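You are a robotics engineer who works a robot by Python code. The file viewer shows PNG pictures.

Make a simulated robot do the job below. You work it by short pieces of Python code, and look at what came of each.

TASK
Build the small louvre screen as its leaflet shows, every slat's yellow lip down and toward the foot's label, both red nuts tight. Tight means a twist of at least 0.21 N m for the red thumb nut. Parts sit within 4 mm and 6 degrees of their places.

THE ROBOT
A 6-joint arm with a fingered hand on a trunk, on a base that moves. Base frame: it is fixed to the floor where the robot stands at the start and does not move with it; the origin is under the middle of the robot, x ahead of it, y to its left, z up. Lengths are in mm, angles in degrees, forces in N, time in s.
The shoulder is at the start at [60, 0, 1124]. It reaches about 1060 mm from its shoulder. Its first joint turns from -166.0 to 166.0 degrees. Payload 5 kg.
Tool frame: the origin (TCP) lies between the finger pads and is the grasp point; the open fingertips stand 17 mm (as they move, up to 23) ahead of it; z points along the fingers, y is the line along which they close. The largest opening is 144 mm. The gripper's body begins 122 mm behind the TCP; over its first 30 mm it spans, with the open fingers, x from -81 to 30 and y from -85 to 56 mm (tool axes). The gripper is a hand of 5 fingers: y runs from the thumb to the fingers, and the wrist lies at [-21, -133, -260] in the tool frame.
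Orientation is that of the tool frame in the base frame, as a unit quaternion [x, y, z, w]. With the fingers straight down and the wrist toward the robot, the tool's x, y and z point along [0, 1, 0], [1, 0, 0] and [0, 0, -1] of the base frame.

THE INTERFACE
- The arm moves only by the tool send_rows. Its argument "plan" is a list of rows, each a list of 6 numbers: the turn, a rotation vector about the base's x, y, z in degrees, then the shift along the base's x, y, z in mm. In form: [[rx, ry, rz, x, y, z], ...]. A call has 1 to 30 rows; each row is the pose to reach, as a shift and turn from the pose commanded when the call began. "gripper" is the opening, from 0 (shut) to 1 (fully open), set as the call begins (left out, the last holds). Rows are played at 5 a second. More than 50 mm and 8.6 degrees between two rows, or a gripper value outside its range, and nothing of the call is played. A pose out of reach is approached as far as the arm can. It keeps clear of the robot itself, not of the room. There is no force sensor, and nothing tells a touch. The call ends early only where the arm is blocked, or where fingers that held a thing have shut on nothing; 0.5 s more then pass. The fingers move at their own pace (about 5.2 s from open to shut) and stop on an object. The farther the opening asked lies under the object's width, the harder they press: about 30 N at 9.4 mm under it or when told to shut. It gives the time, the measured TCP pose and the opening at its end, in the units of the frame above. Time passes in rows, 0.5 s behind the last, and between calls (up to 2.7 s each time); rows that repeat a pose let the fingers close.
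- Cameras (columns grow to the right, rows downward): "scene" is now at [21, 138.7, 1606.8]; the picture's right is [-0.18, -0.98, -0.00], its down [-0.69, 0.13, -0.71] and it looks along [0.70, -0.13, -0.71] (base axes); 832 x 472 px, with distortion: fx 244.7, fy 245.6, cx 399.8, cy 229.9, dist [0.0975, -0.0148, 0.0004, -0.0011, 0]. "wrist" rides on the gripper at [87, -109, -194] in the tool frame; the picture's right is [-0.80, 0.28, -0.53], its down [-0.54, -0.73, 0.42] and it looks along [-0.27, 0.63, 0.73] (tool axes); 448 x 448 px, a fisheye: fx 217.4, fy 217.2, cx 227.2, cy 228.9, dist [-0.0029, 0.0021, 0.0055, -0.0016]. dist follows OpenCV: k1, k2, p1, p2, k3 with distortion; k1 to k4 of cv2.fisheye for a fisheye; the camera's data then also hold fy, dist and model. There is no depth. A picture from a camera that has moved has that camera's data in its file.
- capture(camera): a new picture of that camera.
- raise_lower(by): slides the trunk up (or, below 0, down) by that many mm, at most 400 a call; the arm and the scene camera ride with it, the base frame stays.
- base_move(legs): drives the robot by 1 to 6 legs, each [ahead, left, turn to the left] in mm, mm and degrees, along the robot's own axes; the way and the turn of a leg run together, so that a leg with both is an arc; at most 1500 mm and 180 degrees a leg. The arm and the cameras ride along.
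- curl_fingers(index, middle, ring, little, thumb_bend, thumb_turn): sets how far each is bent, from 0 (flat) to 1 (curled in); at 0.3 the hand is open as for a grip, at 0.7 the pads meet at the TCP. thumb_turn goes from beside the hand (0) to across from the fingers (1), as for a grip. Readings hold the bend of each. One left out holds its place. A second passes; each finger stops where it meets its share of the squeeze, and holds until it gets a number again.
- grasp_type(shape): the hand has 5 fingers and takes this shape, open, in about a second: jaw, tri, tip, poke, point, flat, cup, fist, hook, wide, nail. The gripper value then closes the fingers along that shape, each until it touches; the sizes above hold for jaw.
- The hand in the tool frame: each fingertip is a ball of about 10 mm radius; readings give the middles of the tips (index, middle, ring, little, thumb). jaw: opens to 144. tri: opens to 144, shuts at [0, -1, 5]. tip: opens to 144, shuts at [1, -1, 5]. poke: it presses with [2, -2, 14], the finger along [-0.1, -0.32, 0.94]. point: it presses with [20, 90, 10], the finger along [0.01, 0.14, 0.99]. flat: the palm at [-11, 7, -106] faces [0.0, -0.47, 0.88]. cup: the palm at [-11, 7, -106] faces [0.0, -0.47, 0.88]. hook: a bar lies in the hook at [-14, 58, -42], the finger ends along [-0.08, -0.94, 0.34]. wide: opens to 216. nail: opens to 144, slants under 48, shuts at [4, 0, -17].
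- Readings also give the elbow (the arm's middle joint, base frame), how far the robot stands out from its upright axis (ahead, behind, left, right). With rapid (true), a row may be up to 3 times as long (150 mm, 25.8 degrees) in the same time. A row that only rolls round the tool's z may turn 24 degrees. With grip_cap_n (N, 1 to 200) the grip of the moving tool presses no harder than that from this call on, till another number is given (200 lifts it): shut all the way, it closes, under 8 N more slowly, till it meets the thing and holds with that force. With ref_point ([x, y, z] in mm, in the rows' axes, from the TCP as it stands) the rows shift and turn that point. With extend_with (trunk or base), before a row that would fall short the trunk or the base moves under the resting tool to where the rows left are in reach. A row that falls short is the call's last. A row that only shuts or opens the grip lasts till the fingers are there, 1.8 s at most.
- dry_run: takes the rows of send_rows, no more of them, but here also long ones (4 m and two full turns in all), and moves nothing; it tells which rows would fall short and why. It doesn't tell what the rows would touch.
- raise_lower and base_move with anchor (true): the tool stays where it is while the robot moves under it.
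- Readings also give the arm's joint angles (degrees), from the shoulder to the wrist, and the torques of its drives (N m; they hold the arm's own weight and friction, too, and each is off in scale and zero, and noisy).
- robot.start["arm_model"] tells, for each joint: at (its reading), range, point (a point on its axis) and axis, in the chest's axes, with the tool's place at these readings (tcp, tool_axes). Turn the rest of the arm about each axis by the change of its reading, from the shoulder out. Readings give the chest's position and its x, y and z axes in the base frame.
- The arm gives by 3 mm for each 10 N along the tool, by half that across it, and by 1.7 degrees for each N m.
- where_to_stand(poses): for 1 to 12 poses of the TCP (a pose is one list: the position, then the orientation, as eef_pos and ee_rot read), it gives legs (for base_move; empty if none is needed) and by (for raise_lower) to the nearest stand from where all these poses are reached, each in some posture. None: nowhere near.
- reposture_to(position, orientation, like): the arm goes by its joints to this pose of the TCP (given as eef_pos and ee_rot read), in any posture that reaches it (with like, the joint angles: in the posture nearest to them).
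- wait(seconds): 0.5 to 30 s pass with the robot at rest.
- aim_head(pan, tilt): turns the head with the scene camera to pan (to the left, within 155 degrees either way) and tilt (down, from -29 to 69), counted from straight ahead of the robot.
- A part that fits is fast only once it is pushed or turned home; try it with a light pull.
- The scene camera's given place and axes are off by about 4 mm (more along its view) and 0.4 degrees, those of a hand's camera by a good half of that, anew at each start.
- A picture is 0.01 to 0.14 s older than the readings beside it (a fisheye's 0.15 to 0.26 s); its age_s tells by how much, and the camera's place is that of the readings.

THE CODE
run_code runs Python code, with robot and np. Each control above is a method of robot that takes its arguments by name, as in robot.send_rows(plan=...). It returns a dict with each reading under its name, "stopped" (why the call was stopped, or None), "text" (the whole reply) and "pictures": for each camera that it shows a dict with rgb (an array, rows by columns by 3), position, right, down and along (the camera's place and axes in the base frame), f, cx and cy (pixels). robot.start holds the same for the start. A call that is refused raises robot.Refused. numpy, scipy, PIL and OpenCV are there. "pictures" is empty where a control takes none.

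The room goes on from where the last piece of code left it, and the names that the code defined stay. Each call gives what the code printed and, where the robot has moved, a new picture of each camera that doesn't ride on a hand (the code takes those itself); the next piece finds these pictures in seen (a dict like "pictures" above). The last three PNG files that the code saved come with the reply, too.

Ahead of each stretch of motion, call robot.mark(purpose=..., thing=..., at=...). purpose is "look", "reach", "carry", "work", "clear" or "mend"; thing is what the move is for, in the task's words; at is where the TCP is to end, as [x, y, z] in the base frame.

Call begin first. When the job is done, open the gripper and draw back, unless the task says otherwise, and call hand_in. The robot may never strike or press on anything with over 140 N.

Request:
begin()

```text
The code runs in /workdir/runs/start0.
time_s: 0.0
eef_pos: [312.4, -544.8, 1066.0]
ee_rot: [0.706, 0.708, 0.0, -0.001]
width: 143.8
shape: jaw
bend: [0.3, 0.3, 0.3, 0.3, 0.3, 0.97]
fingertips: [[9.1, 80.5, 5.0], [-15.4, 81.6, 5.9], [-39.3, 83.5, -0.3], [-61.5, 80.3, -25.6], [0.0, -83.8, 3.2]]
joint angles: [78.1, 23.9, 0.0, 86.3, 17.4, 79.0, -115.7]
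joint torques: [2.25, -29.61, 0.33, -17.48, 2.22, 0.96, -0.28]
elbow: [99.8, -175.7, 1432.8]
trunk travel left (down, up): [-533.0, 57.0]
robot x, y, heading: [-2.4, -3.2, -0.0]
stands out: [421.0, 319.0, 319.0, 634.0]
chest position: [-0.1, -2.0, 1124.1]
chest axes: [[1.0, 0.0, -0.0001], [0.0, 1.0, 0.0012], [0.0001, -0.0012, 1.0]]
head pan, tilt: [-10.6, 44.8]
at 0 s; pictures: scene
```

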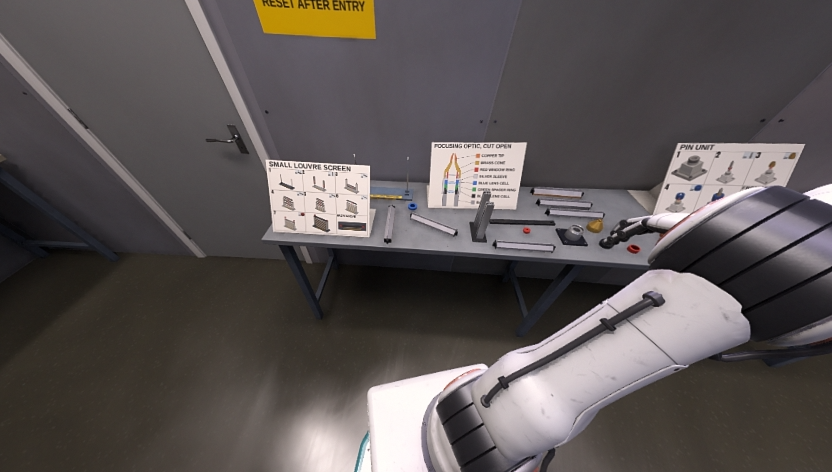

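```python
import numpy as np, cv2
from PIL import Image
s=robot.start
print(s.keys())
for k,v in s.items():
    if k not in('pictures','text'): print(k,v)
for c,p in s['pictures'].items():
    print(c,{k:(v if k!='rgb' else v.shape) for k,v in p.items()})
p=s['pictures']['scene']
im=Image.fromarray(p['rgb'])
im.crop((250,130,550,280)).resize((1500,750),Image.LANCZOS).save('a.png')
im.crop((450,130,832,280)).resize((1910,750),Image.LANCZOS).save('b.png')
r=robot.capture(camera='wrist')
print(r['text'])
Image.fromarray(r['pictures']['wrist']['rgb']).resize((896,896),Image.LANCZOS).save('c.png')
```

```text
dict_keys(['stopped', 'text', 'time_s', 'eef_pos', 'ee_rot', 'width', 'shape', 'bend', 'fingertips', 'joint angles', 'joint torques', 'elbow', 'trunk travel left (down, up)', 'robot x, y, heading', 'stands out', 'chest position', 'chest axes', 'head pan, tilt', 'pictures', 'arm_model'])
stopped None
time_s 0.0
eef_pos [312.4, -544.8, 1066.0]
ee_rot [0.706, 0.708, 0.0, -0.001]
width 143.8
shape jaw
bend [0.3, 0.3, 0.3, 0.3, 0.3, 0.97]
fingertips [[9.1, 80.5, 5.0], [-15.4, 81.6, 5.9], [-39.3, 83.5, -0.3], [-61.5, 80.3, -25.6], [0.0, -83.8, 3.2]]
joint angles [78.1, 23.9, 0.0, 86.3, 17.4, 79.0, -115.7]
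joint torques [2.25, -29.61, 0.33, -17.48, 2.22, 0.96, -0.28]
elbow [99.8, -175.7, 1432.8]
trunk travel left (down, up) [-533.0, 57.0]
robot x, y, heading [-2.4, -3.2, -0.0]
stands out [421.0, 319.0, 319.0, 634.0]
chest position [-0.1, -2.0, 1124.1]
chest axes [[1.0, 0.0, -0.0001], [0.0, 1.0, 0.0012], [0.0001, -0.0012, 1.0]]
head pan, tilt [-10.6, 44.8]
arm_model {'at': [78.06, 23.93, 0.0, 86.26, 17.38, 79.03, -115.7], 'range': [[-164.0, 164.0], [-84.0, 118.0], [0.0, 0.0], [2.0, 147.0], [-164.0, 164.0], [-164.0, 164.0], [-172.0, 172.0]], 'point': [[59.9, 1.2, -171.4], [59.9, 1.4, 0.2], [68.8, -40.6, 97.3], [96.9, -173.6, 307.9], [125.2, -307.4, 299.5], [179.4, -563.7, 203.5], [221.5, -563.8, 147.6]], 'axis': [[0.0001, -0.0012, -1.0], [0.9784, 0.2069, -0.0002], [0.0, 0.0, 0.0], [0.9784, 0.2069, -0.0002], [0.1942, -0.9187, -0.344], [0.9241, -0.3756, 0.0706], [0.6018, -0.0013, -0.7987]], 'slides': [False, False, False, False, False, False, False], 'tcp': [312.7, -542.8, -56.7], 'tool_axes': [[0.0001, 1.0, -0.0015], [1.0, -0.0001, -0.0001], [-0.0001, -0.0015, -1.0]]}
scene {'position': array([  21. ,  138.7, 1606.8]), 'right': array([-0.184 , -0.9829, -0.0012]), 'down': array([-0.6931,  0.1306, -0.7089]), 'along': array([ 0.697 , -0.1296, -0.7053]), 'f': 244.7, 'cx': 399.8, 'cy': 229.9, 'fy': 245.6, 'dist': array([ 0.0975, -0.0148,  0.0004, -0.0011,  0.    ]), 'model': 'radial', 'age_s': 0.026, 'rgb': (472, 832, 3)}
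wrist {'position': array([ 203.2, -459.7, 1259.9]), 'right': array([ 0.2842, -0.7965,  0.5336]), 'down': array([-0.7262, -0.5422, -0.4225]), 'along': array([ 0.6259, -0.2674, -0.7326]), 'f': 217.4, 'cx': 227.2, 'cy': 228.9, 'fy': 217.2, 'dist': array([-0.0029,  0.0021,  0.0055, -0.0016]), 'model': 'fisheye', 'age_s': 0.238, 'rgb': (448, 448, 3)}
taken
at 0 s; pictures: a.png, b.png, c.png
```

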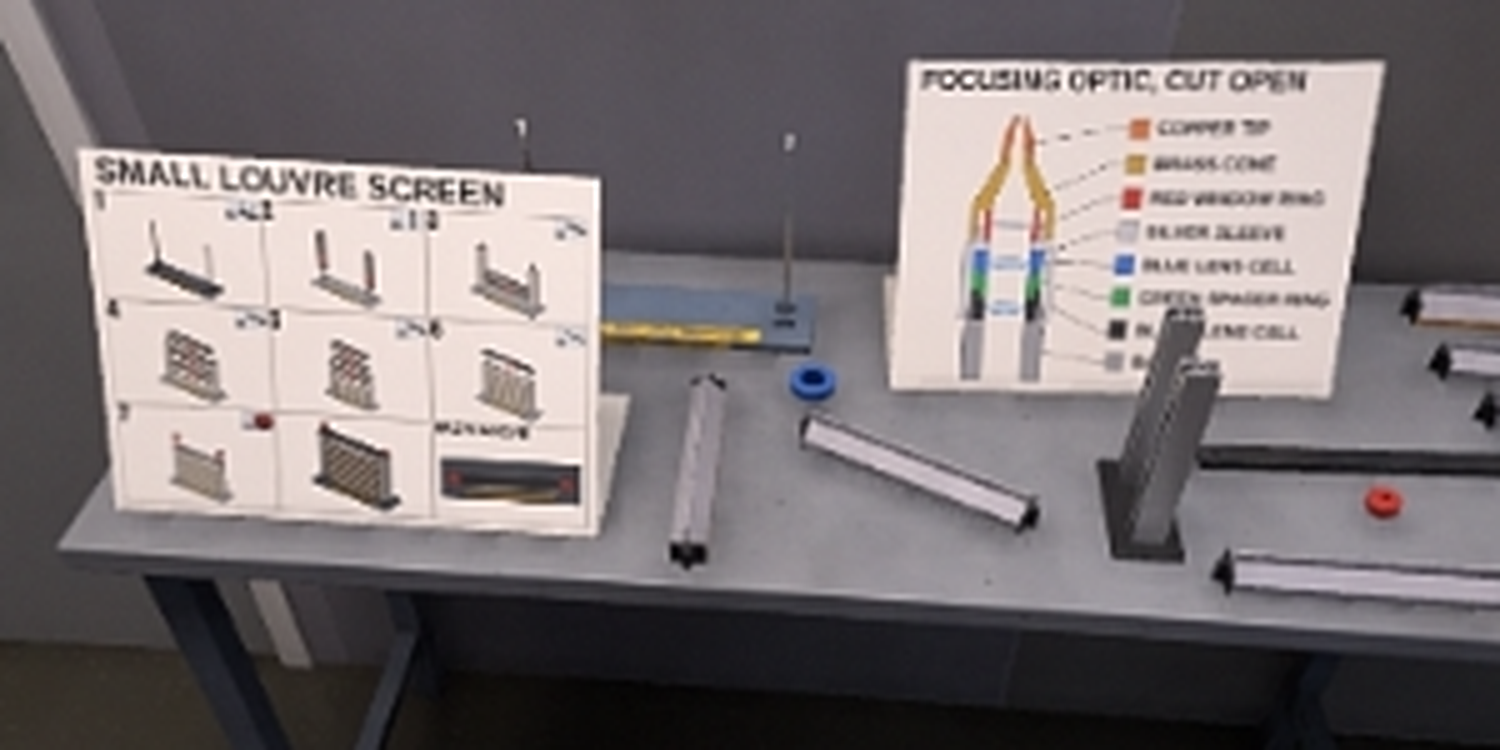

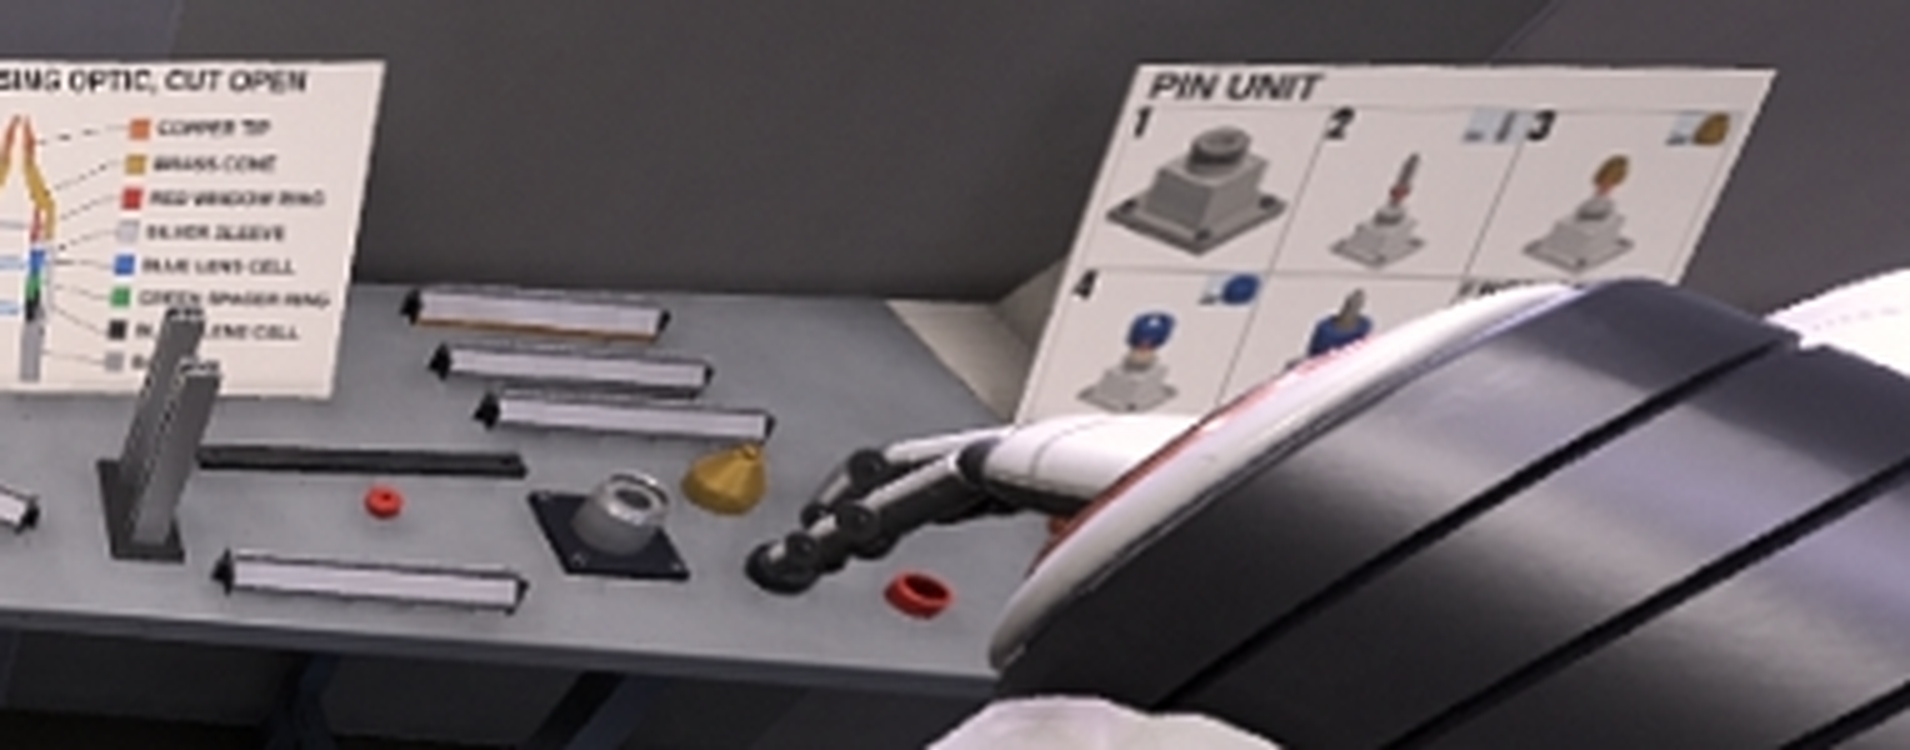

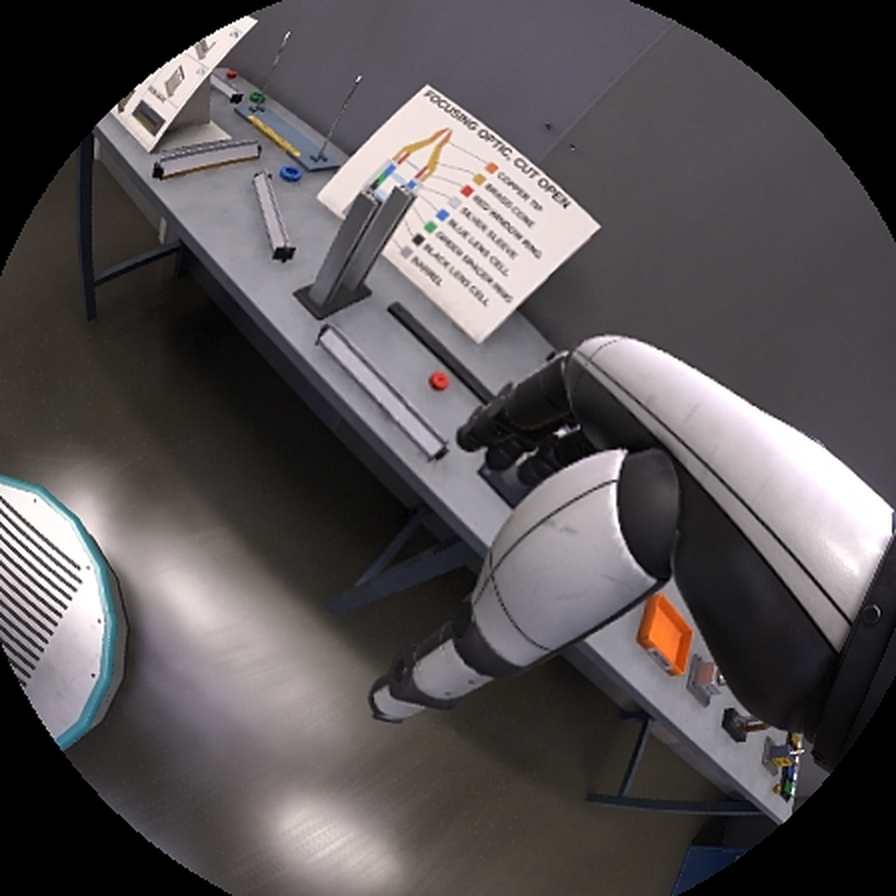

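```python
from scipy.spatial.transform import Rotation as R
import pickle, os
np.set_printoptions(precision=1,suppress=True,linewidth=160)
def K(p): return np.array([[p['f'],0,p['cx']],[0,p['fy'],p['cy']],[0,0,1.]])
def Rc(p):
    M=np.array([p['right'],p['down'],p['along']],float).T
    u,s,vt=np.linalg.svd(M); return u@vt
def ray(p,uv):
    uv=np.array(uv,float).reshape(-1,1,2)
    if p['model']=='fisheye':
        x=(uv[:,0,0]-p['cx'])/p['f']; y=(uv[:,0,1]-p['cy'])/p['fy']
        td=np.hypot(x,y); th=td.copy(); k=p['dist']
        for i in range(20):
            th=td/(1+k[0]*th**2+k[1]*th**4+k[2]*th**6+k[3]*th**8)
        sc=np.sin(th)/np.maximum(td,1e-9)
        d=np.stack([x*sc,y*sc,np.cos(th)],1)
    else:
        n=cv2.undistortPointsIter(uv,K(p),np.array(p['dist'],float),None,None,(cv2.TERM_CRITERIA_COUNT|cv2.TERM_CRITERIA_EPS,100,1e-10)).reshape(-1,2)
        d=np.c_[n,np.ones(len(n))]; d/=np.linalg.norm(d,axis=1)[:,None]
    d=d@Rc(p).T
    return d[0] if len(d)==1 else d
def proj(p,X):
    X=np.array(X,float); sh=X.shape
    c=(X.reshape(-1,3)-p['position'])@Rc(p)
    if p['model']=='fisheye':
        r=np.hypot(c[:,0],c[:,1]); th=np.arctan2(r,c[:,2]); k=p['dist']
        td=th*(1+k[0]*th**2+k[1]*th**4+k[2]*th**6+k[3]*th**8)
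        s=td/np.maximum(r,1e-9)
        uv=np.stack([p['cx']+p['f']*c[:,0]*s,p['cy']+p['fy']*c[:,1]*s],1)
    else:
        x=c[:,0]/c[:,2]; y=c[:,1]/c[:,2]; r2=x*x+y*y; k1,k2,p1,p2,k3=p['dist']
        g=1+k1*r2+k2*r2**2+k3*r2**3
        xd=x*g+2*p1*x*y+p2*(r2+2*x*x); yd=y*g+p1*(r2+2*y*y)+2*p2*x*y
        uv=np.stack([p['cx']+p['f']*xd,p['cy']+p['fy']*yd],1)
    return uv.reshape(sh[:-1]+(2,))
def onz(p,uv,z):
    d=ray(p,uv); o=np.array(p['position'],float)
    if d.ndim==1: return o+d*(z-o[2])/d[2]
    return o+d*((z-o[2])/d[:,2])[:,None]
def tri(*obs):
    A=np.zeros((3,3)); b=np.zeros(3)
    for p,uv in obs:
        d=ray(p,uv); M=np.eye(3)-np.outer(d,d); A+=M; b+=M@p['position']
    X=np.linalg.solve(A,b)
    return X,[np.round(proj(p,X)-uv,1) for p,uv in obs]
from PIL import ImageDraw
def crop(p,box,sc,name,pts=None,grid=True,gamma=1.0):
    x0,y0,x1,y1=box
    a=p['rgb']
    if gamma!=1: a=(255*(a/255.)**gamma).astype(np.uint8)
    im=Image.fromarray(a).crop(box).resize((int((x1-x0)*sc),int((y1-y0)*sc)),Image.BICUBIC)
    d=ImageDraw.Draw(im)
    if grid:
        st=10 if sc>=5 else 20
        for x in range(-(-x0//st)*st,x1,st):
            X=(x-x0+.5)*sc; d.line([(X,0),(X,8)],fill=(0,255,0)); d.text((X+2,8),str(x),fill=(0,255,0))
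        for y in range(-(-y0//st)*st,y1,st):
            Y=(y-y0+.5)*sc; d.line([(0,Y),(8,Y)],fill=(0,255,0)); d.text((10,Y-5),str(y),fill=(0,255,0))
    if pts is not None:
        for u,v in np.array(pts).reshape(-1,2):
            X=(u-x0+.5)*sc;Y=(v-y0+.5)*sc
            d.ellipse([X-2,Y-2,X+2,Y+2],outline=(0,255,255))
    im.save(name)
S0=s['pictures']['scene']; W0=r['pictures']['wrist']
crop(S0,(340,140,560,260),7,'a.png')
crop(W0,(50,0,250,140),7,'b.png')
crop(W0,(120,80,280,240),7,'c.png')
print(tri((S0,(526.2,230)),(W0,(219,190))))
print(tri((S0,(412.2,206)),(W0,(145,86.5))))
print(tri((S0,(407.5,157.5)),(W0,(179,38))))
print(tri((S0,(353.7,154)),(W0,(144,16))))
```

```text
(array([ 683.2, -549.2,  828.5]), [array([-0.1,  0.6]), array([ 0.7, -0.6])])
(array([929.9, -92.1, 836.4]), [array([-0.1,  0.7]), array([ 0.7, -0.6])])
(array([1030.2,  -85.2, 1043.5]), [array([-0.1,  0.2]), array([ 0.2, -0.1])])
(array([1099.3,  154.2, 1047. ]), [array([-0. ,  0.2]), array([ 0.2, -0.1])])
at 0 s; pictures: a.png, b.png, c.png
```

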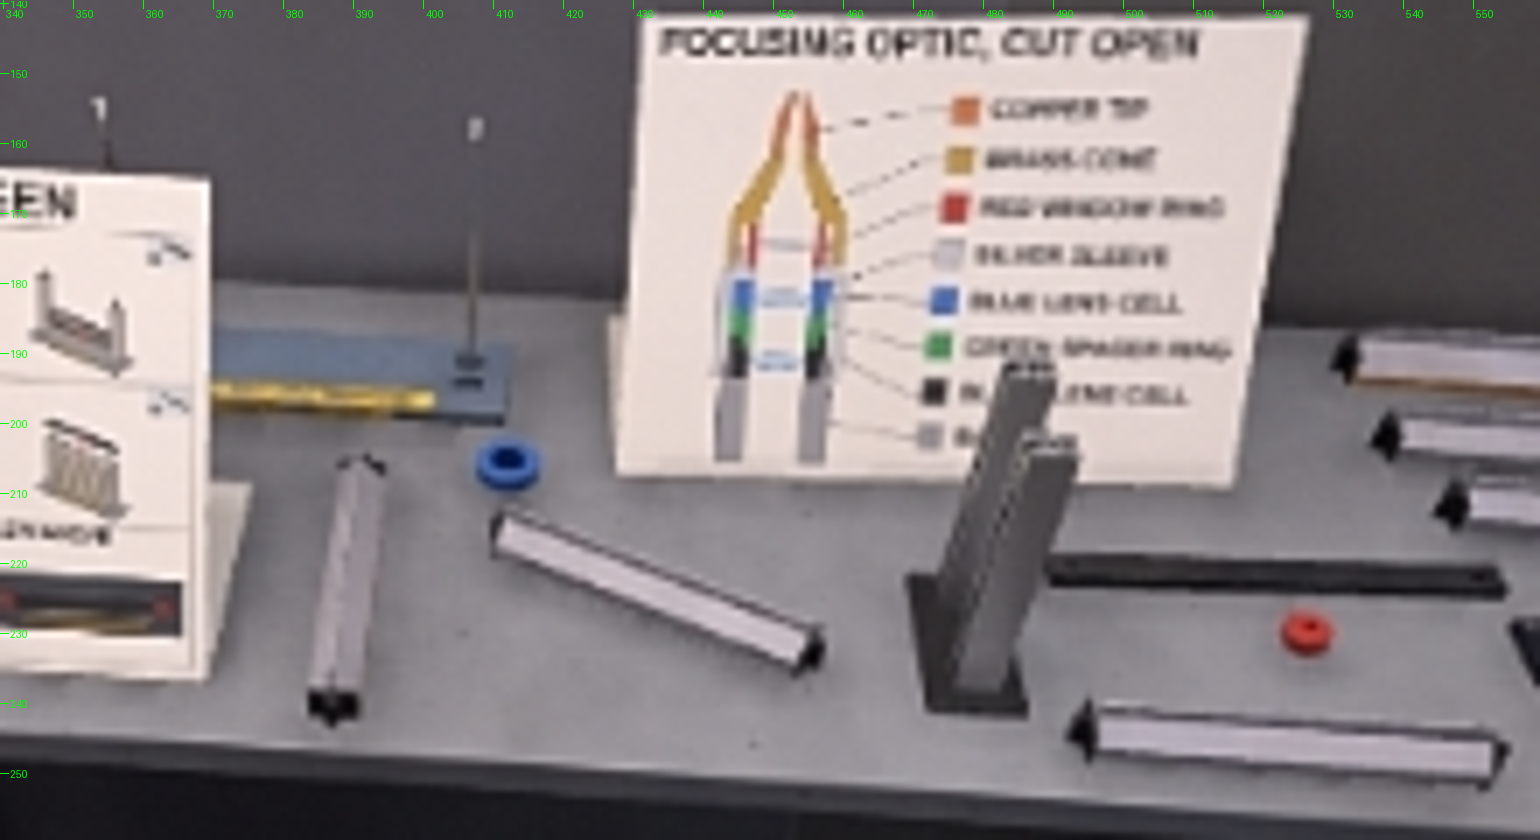

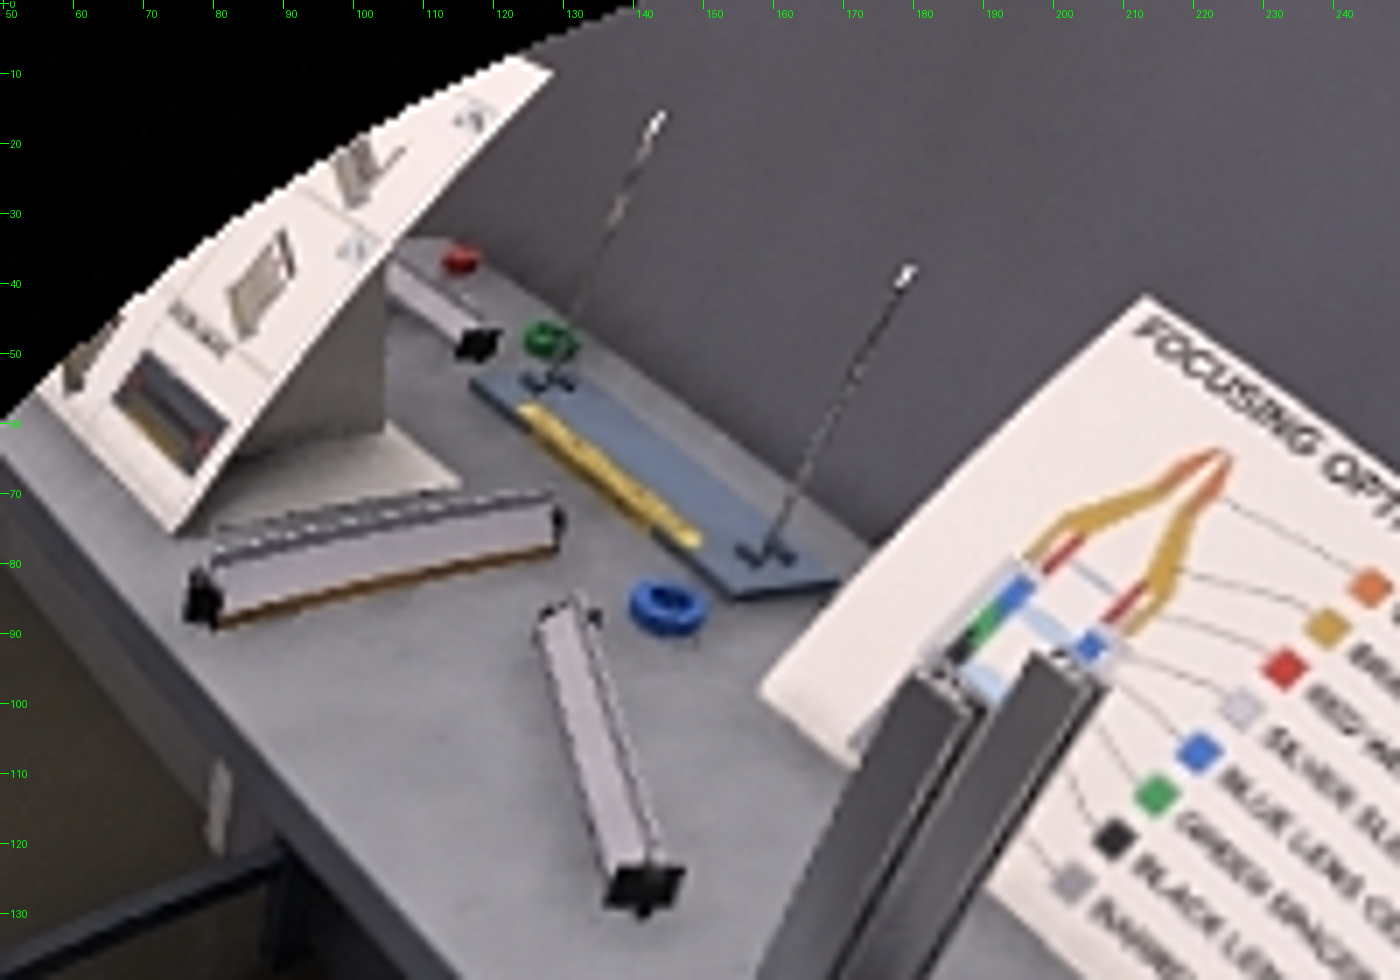

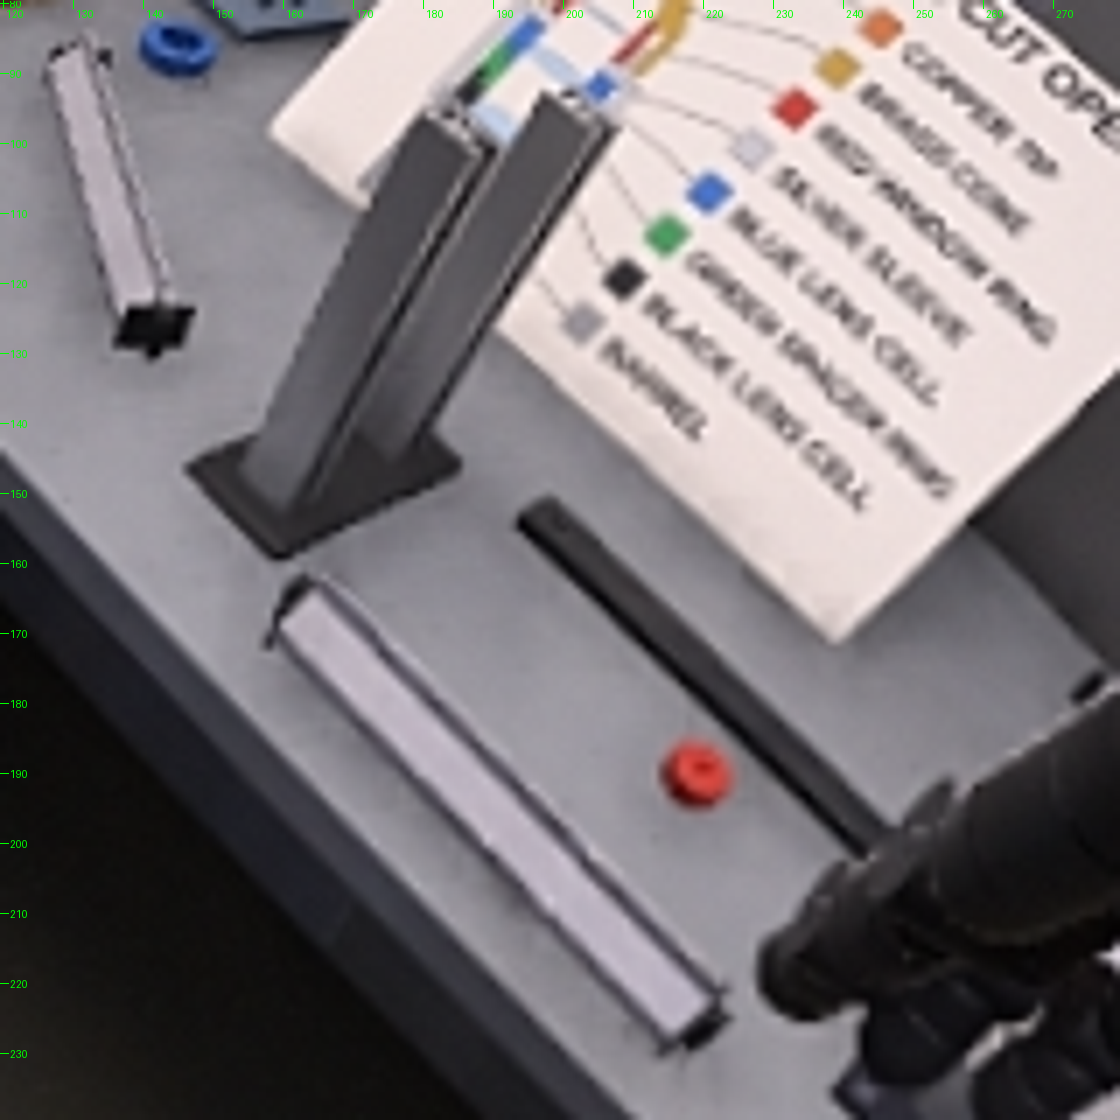

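```python
def topview(p,z,xr,yr,sc,name,Rz=0,org=(0,0),step=100,gamma=1.0):
    xs=np.arange(xr[1],xr[0],-1/sc); ys=np.arange(yr[1],yr[0],-1/sc)
    Xg,Yg=np.meshgrid(xs,ys,indexing='ij')
    c,s_=np.cos(np.radians(Rz)),np.sin(np.radians(Rz))
    P=np.stack([org[0]+c*Xg-s_*Yg,org[1]+s_*Xg+c*Yg,np.full_like(Xg,z)],-1)
    uv=proj(p,P).astype(np.float32)
    a=p['rgb']
    if gamma!=1: a=(255*(a/255.)**gamma).astype(np.uint8)
    im=Image.fromarray(cv2.remap(a,uv[...,0],uv[...,1],cv2.INTER_CUBIC))
    d=ImageDraw.Draw(im)
    for x in range(int(np.ceil(xr[0]/step))*step,int(xr[1]),step):
        d.text((2,(xr[1]-x)*sc-5),str(x),fill=(0,255,0))
        for y in range(int(np.ceil(yr[0]/step))*step,int(yr[1]),step):
            X=(yr[1]-y)*sc;Y=(xr[1]-x)*sc
            d.line([(X-3,Y),(X+3,Y)],fill=(0,255,0)); d.line([(X,Y-3),(X,Y+3)],fill=(0,255,0))
    for y in range(int(np.ceil(yr[0]/step))*step,int(yr[1]),step):
        d.text(((yr[1]-y)*sc-8,2),str(y),fill=(0,255,0))
    im.save(name)
topview(S0,820,(300,1400),(-1200,800),0.9,'a.png')
topview(W0,820,(300,1400),(-1200,800),0.9,'b.png')
for uv in [(262,239),(340,244.3),(450,250),(555,256),(640,265)]: print(onz(S0,uv,820))
for uv in [(370,180),(428,182),(522,186),(625,190)]: print(onz(S0,uv,820))
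crop(S0,(260,150,380,245),12,'c.png')
```

```text
[853.8 583.4 820. ]
[760.4 261.6 820. ]
[ 642.5 -190.9  820. ]
[ 539.2 -588.1  820. ]
[ 449.3 -857.6  820. ]
[1224.3   86.9  820. ]
[1144.1 -232.4  820. ]
[1005.4 -715.8  820. ]
[  868.1 -1177.4   820. ]
at 0 s; pictures: a.png, b.png, c.png
```

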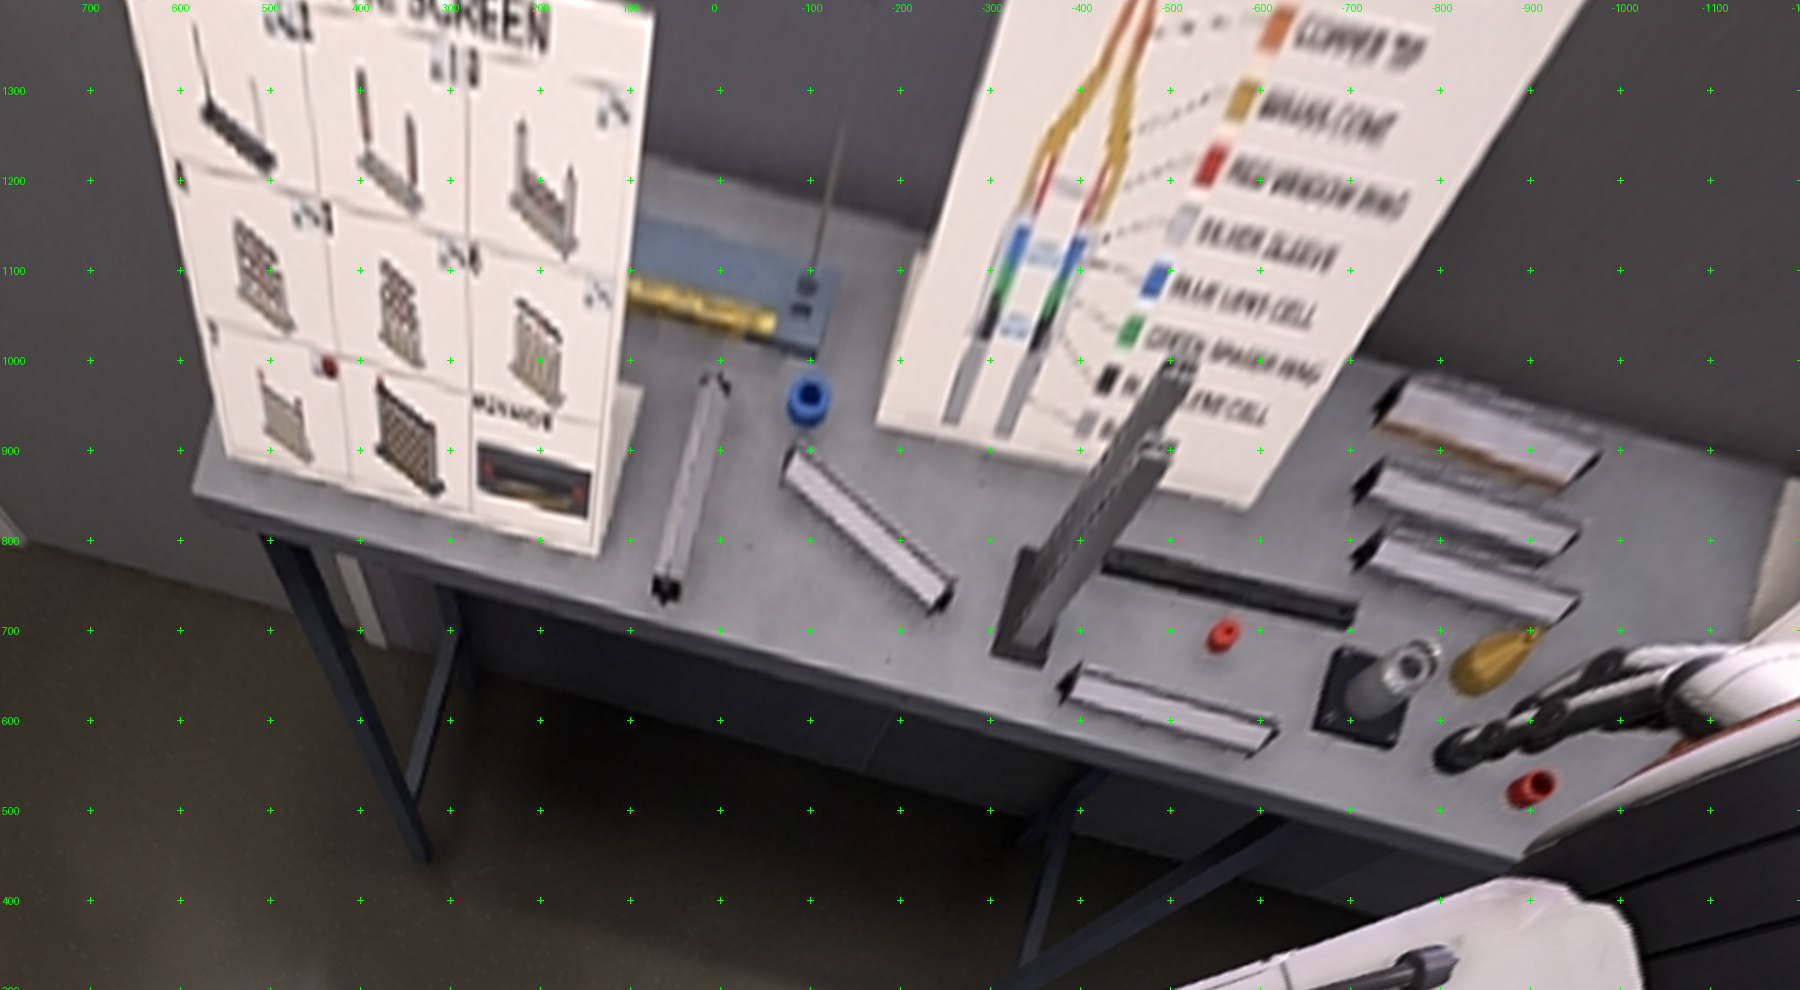

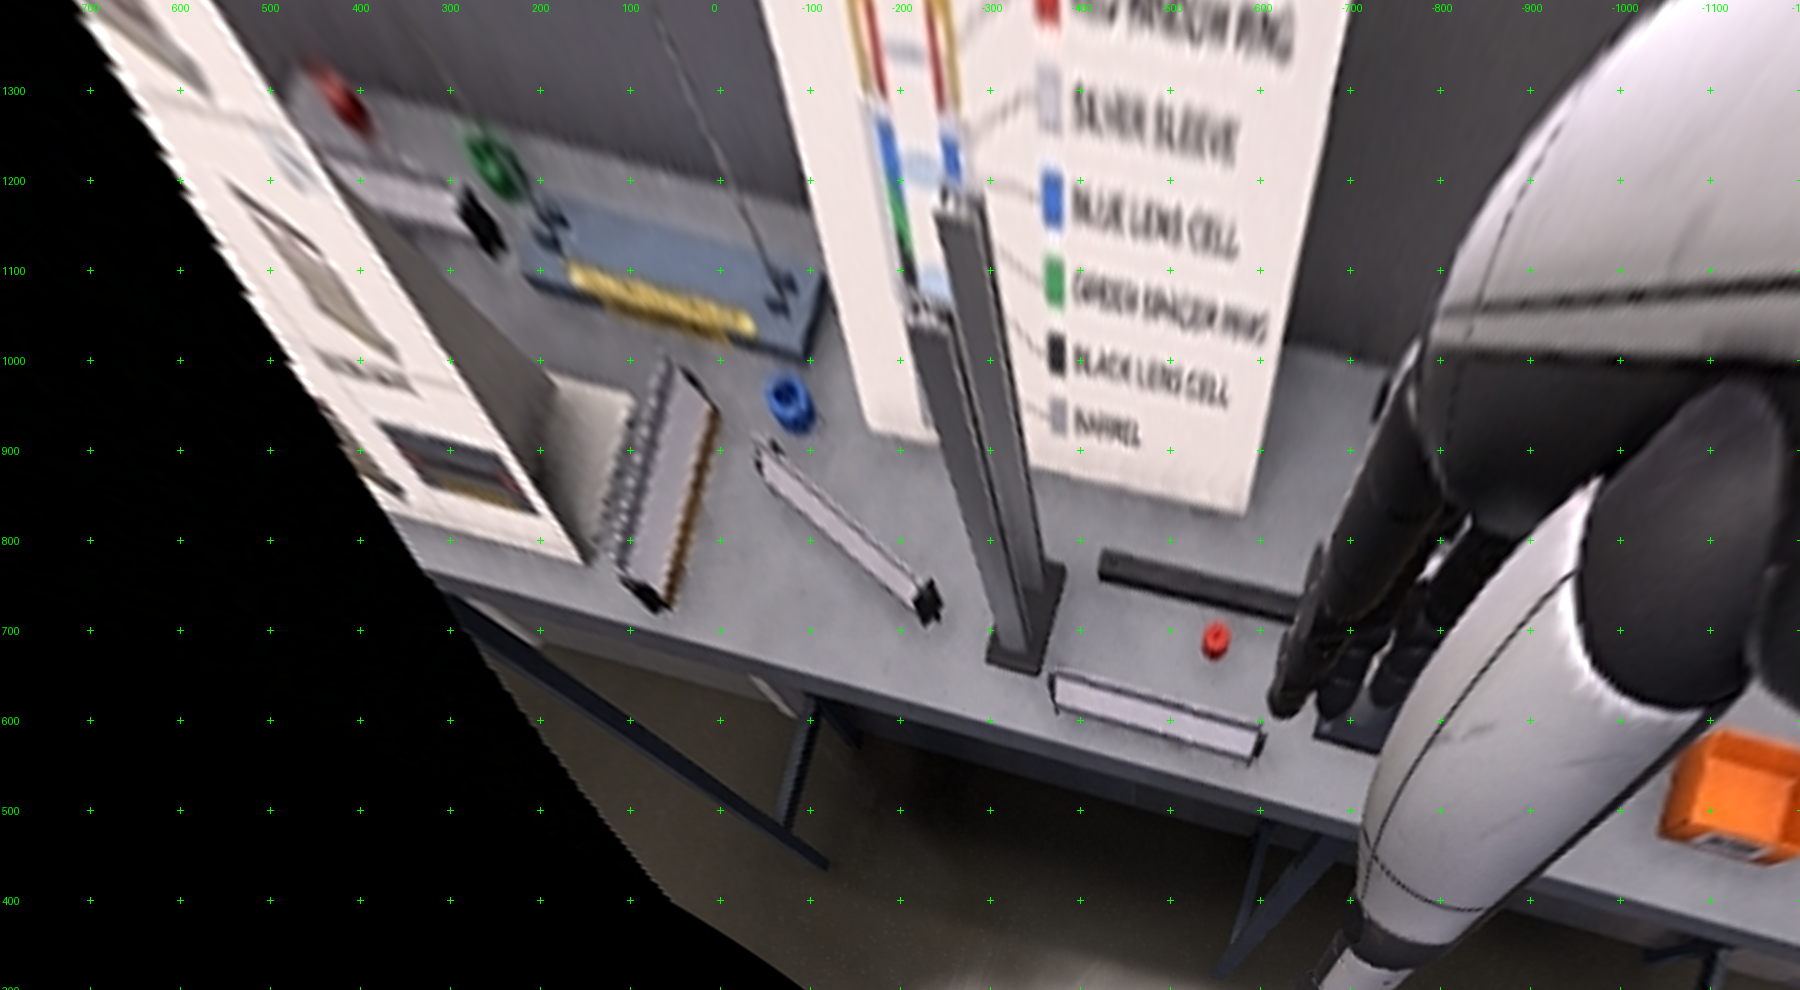

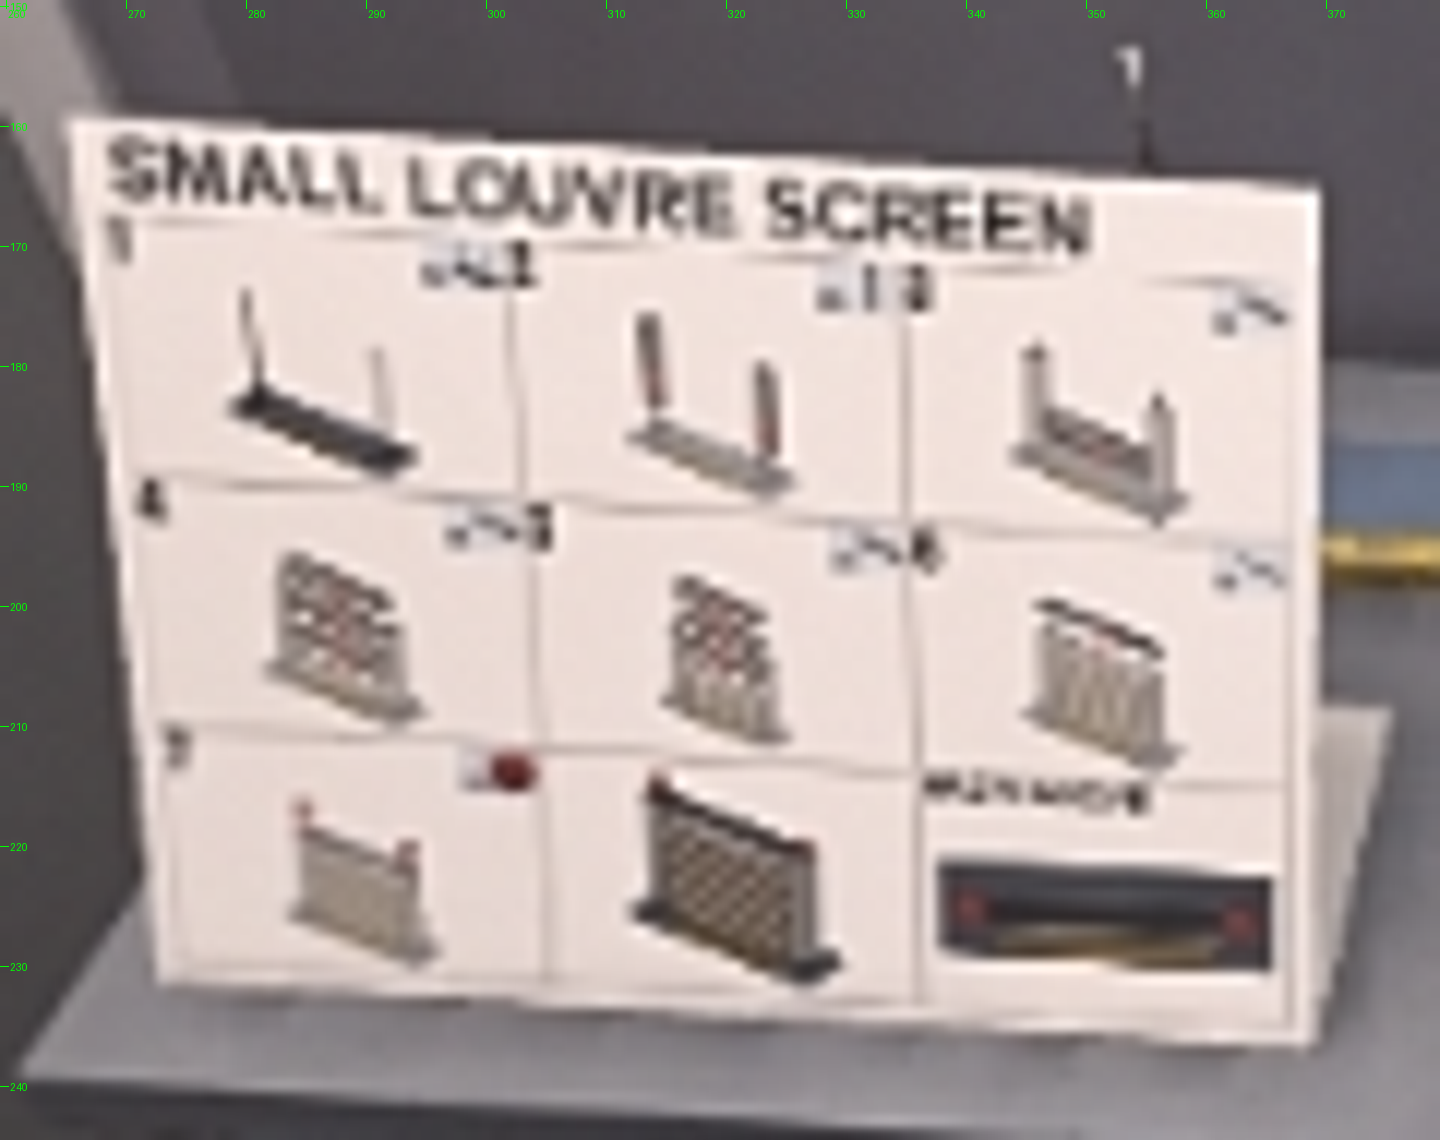

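```python
from scipy.optimize import least_squares
TH=-15.0
RB=R.from_euler('z',TH,degrees=True).as_matrix()   # bench -> base
def b2w(P): return np.array(P,float)@RB.T
def w2b(P): return np.array(P,float)@RB
for n,a,b in [('leaf top right',(369.5,165),(128.5,10)),('leaf bot right',(368.5,236),(74.5,76)),('foot of leaf',(375,208.5),(115,69)),
   ('opt top l',(431.3,142),(213,42)),('opt top r',(526,142),(300.5,113)),('opt bot l',(427.3,207),(158,98)),('opt bot r',(515.5,208.8),(239,171)),
   ('post1 top',(489.5,203),(185,97)),('post2 top',(486.5,192),(202,94.5)),('holder fl',(472,241),(146,146.5)),('holder fr',(486.5,241.5),(159.5,159)),('foot fr',(411.5,199.5),(154.5,85))]:
    X,e=tri((S0,a),(W0,b)); print(n,w2b(X),e)
for z in (950,850,780): print(onz(S0,[(370,388),(485,364)],z))
for z in (300,250): print(onz(W0,[(63,310),(45,268),(0,238),(35,372)],z))
AM=robot.start['arm_model']
JI=[0,1,3,4,5,6]
q0=np.array(AM['at']); AP=np.array(AM['point']); AA=np.array(AM['axis'])
RNG=np.array(AM['range'])
def fk(q):
    Rr=np.eye(3); t=np.zeros(3); pts=[]
    for j in JI:
        pts.append(Rr@AP[j]+t)
        Rj=R.from_rotvec(AA[j]/np.linalg.norm(AA[j])*np.radians(q[j]-q0[j])).as_matrix()
        t=t+Rr@(AP[j]-Rj@AP[j]); Rr=Rr@Rj
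    return Rr@np.array(AM['tcp'])+t, Rr@np.array(AM['tool_axes']).T, np.array(pts)
print(fk(np.zeros(7)))
print(fk(np.array([0,0,0,90,0,0,0])))
```

```text
leaf top right [ 852.1  328.7 1092.9] [array([-0.1,  0.6]), array([ 0.6, -0.4])]
leaf bot right [706.3 332.8 831.1] [array([-0. ,  1.3]), array([ 1.1, -1.1])]
foot of leaf [895.6 333.1 828.4] [array([-0.1,  1.1]), array([ 1. , -0.9])]
opt top l [1079.1   79.8 1089.6] [array([-0.1,  0.2]), array([ 0.3, -0.1])]
opt top r [1107.5 -343.5 1086. ] [array([ 0.3, -0.4]), array([-0.5,  0.1])]
opt bot l [934.3  76.6 825.7] [array([-0.1,  0.5]), array([ 0.5, -0.4])]
opt bot r [ 952.8 -347.4  823.8] [array([-0.1,  0.4]), array([ 0.5, -0.3])]
post1 top [ 743.4 -141.7 1015.2] [array([-0.2,  0.5]), array([ 0.7, -0.5])]
post2 top [ 814.  -142.3 1014.7] [array([-0.2,  0.5]), array([ 0.6, -0.4])]
holder fl [ 720.2 -113.9  823.6] [array([-0. ,  0.9]), array([ 0.9, -0.9])]
holder fr [ 720.8 -173.5  825.8] [array([-0. ,  0.8]), array([ 0.8, -0.8])]
foot fr [980.3 157.5 831.4] [array([-0.1,  0.6]), array([ 0.6, -0.5])]
[[186.5 176.8 950. ]
 [185.1 -99.6 950. ]]
[[ 211.7  182.6  850. ]
 [ 210.1 -135.9  850. ]]
[[ 229.3  186.7  780. ]
 [ 227.6 -161.3  780. ]]
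[[ 190.1 -288.7  300. ]
 [ 289.6 -125.9  300. ]
 [ 255.1  146.3  300. ]
 [-106.  -298.6  300. ]]
[[ 189.5 -279.8  250. ]
 [ 294.1 -108.6  250. ]
 [ 257.8  177.9  250. ]
 [-122.1 -290.2  250. ]]
(array([ 109.9,   24. , 1052.2]), array([[ 0. , -0.8,  0.6],
       [ 1. ,  0. ,  0. ],
       [-0. ,  0.6,  0.8]]), array([[  59.9,    1.2, -171.4],
       [  59.9,    1.4,    0.2],
       [  99. ,    1.8,  354. ],
       [  59.8,    2. ,  485.3],
       [  59.8,    2.3,  764.3],
       [  59.8,    2.4,  834.2]]))
(array([797.3,  23.1, 343. ]), array([[-0. ,  0.6,  0.8],
       [ 1. ,  0. , -0. ],
       [-0. ,  0.8, -0.6]]), array([[  59.9,    1.2, -171.4],
       [  59.9,    1.4,    0.2],
       [  99. ,    1.8,  354. ],
       [ 230.3,    1.9,  393.1],
       [ 509.3,    1.9,  393.1],
       [ 579.2,    1.9,  393.2]]))
at 0 s; pictures: none, as the robot has not moved
```

```python
ST=dict(robot.start)
def upd(r):
    global ST
    for k,v in r.items():
        if k not in('pictures',): ST[k]=v
    return r
def leg_to(x,y,h):
    x0,y0,h0=ST['robot x, y, heading']
    th=np.radians(h-h0); d=np.array([x-x0,y-y0])
    a=-(np.radians(h0)+th/2); d=np.array([[np.cos(a),-np.sin(a)],[np.sin(a),np.cos(a)]])@d/np.sinc(th/2/np.pi)
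    return [float(d[0]),float(d[1]),float(h-h0)]
P=b2w([365,120,0]); lg=leg_to(P[0],P[1],-15); print(P,lg)
robot.mark(purpose='reach',thing='posts of the louvre screen',at=b2w([365+315,120-542,1066]).tolist())
r=upd(robot.base_move(legs=[lg])); print(r['text'])
```

```text
[383.6  21.4   0. ] [380.5882500060091, 75.03129962960806, -15.0]
time_s: 2.6
eef_pos: [567.1, -584.8, 1065.4]
ee_rot: [0.791, 0.611, 0.001, -0.001]
width: 143.8
shape: jaw
bend: [0.3, 0.3, 0.3, 0.3, 0.3, 0.97]
fingertips: [[9.1, 80.5, 5.0], [-15.4, 81.6, 5.9], [-39.3, 83.5, -0.3], [-61.5, 80.3, -25.6], [0.0, -83.8, 3.2]]
joint angles: [78.0, 24.0, 0.0, 86.1, 17.3, 79.1, -115.6]
joint torques: [2.22, -29.18, 0.7, -17.51, 2.31, 0.94, -0.35]
elbow: [452.4, -173.8, 1431.6]
trunk travel left (down, up): [-533.0, 57.0]
robot x, y, heading: [399.5, 20.1, -14.8]
stands out: [421.0, 319.0, 319.0, 635.0]
chest position: [401.7, 22.5, 1123.9]
chest axes: [[0.9674, -0.2534, 0.0002], [0.2534, 0.9674, 0.0013], [-0.0005, -0.0012, 1.0]]
head pan, tilt: [-10.6, 44.8]
at 3 s; pictures: scene
```

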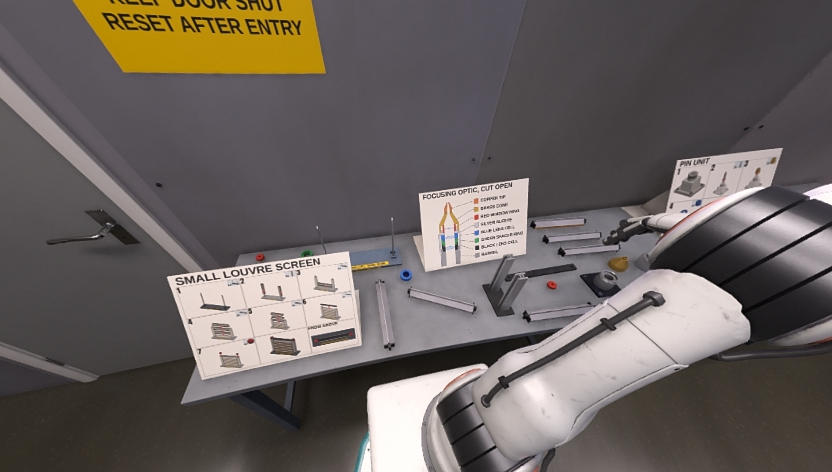

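```python
S1=seen['scene']
def cap(c='wrist'):
    p=robot.capture(camera=c)['pictures'][c]
    p=dict(p); p['eef']=np.array(ST['eef_pos']); p['rot']=np.array(ST['ee_rot']); p['st']=dict(ST)
    return p
W1=cap()
print(w2b(S1['position']))
crop(S1,(160,240,370,390),8,'a.png',grid=False)
crop(W1,(0,0,448,448),3,'b.png')
crop(S1,(340,200,640,360),6,'c.png')
```

```text
[ 402.5  265.  1606.9]
at 3 s; pictures: a.png, b.png, c.png
```

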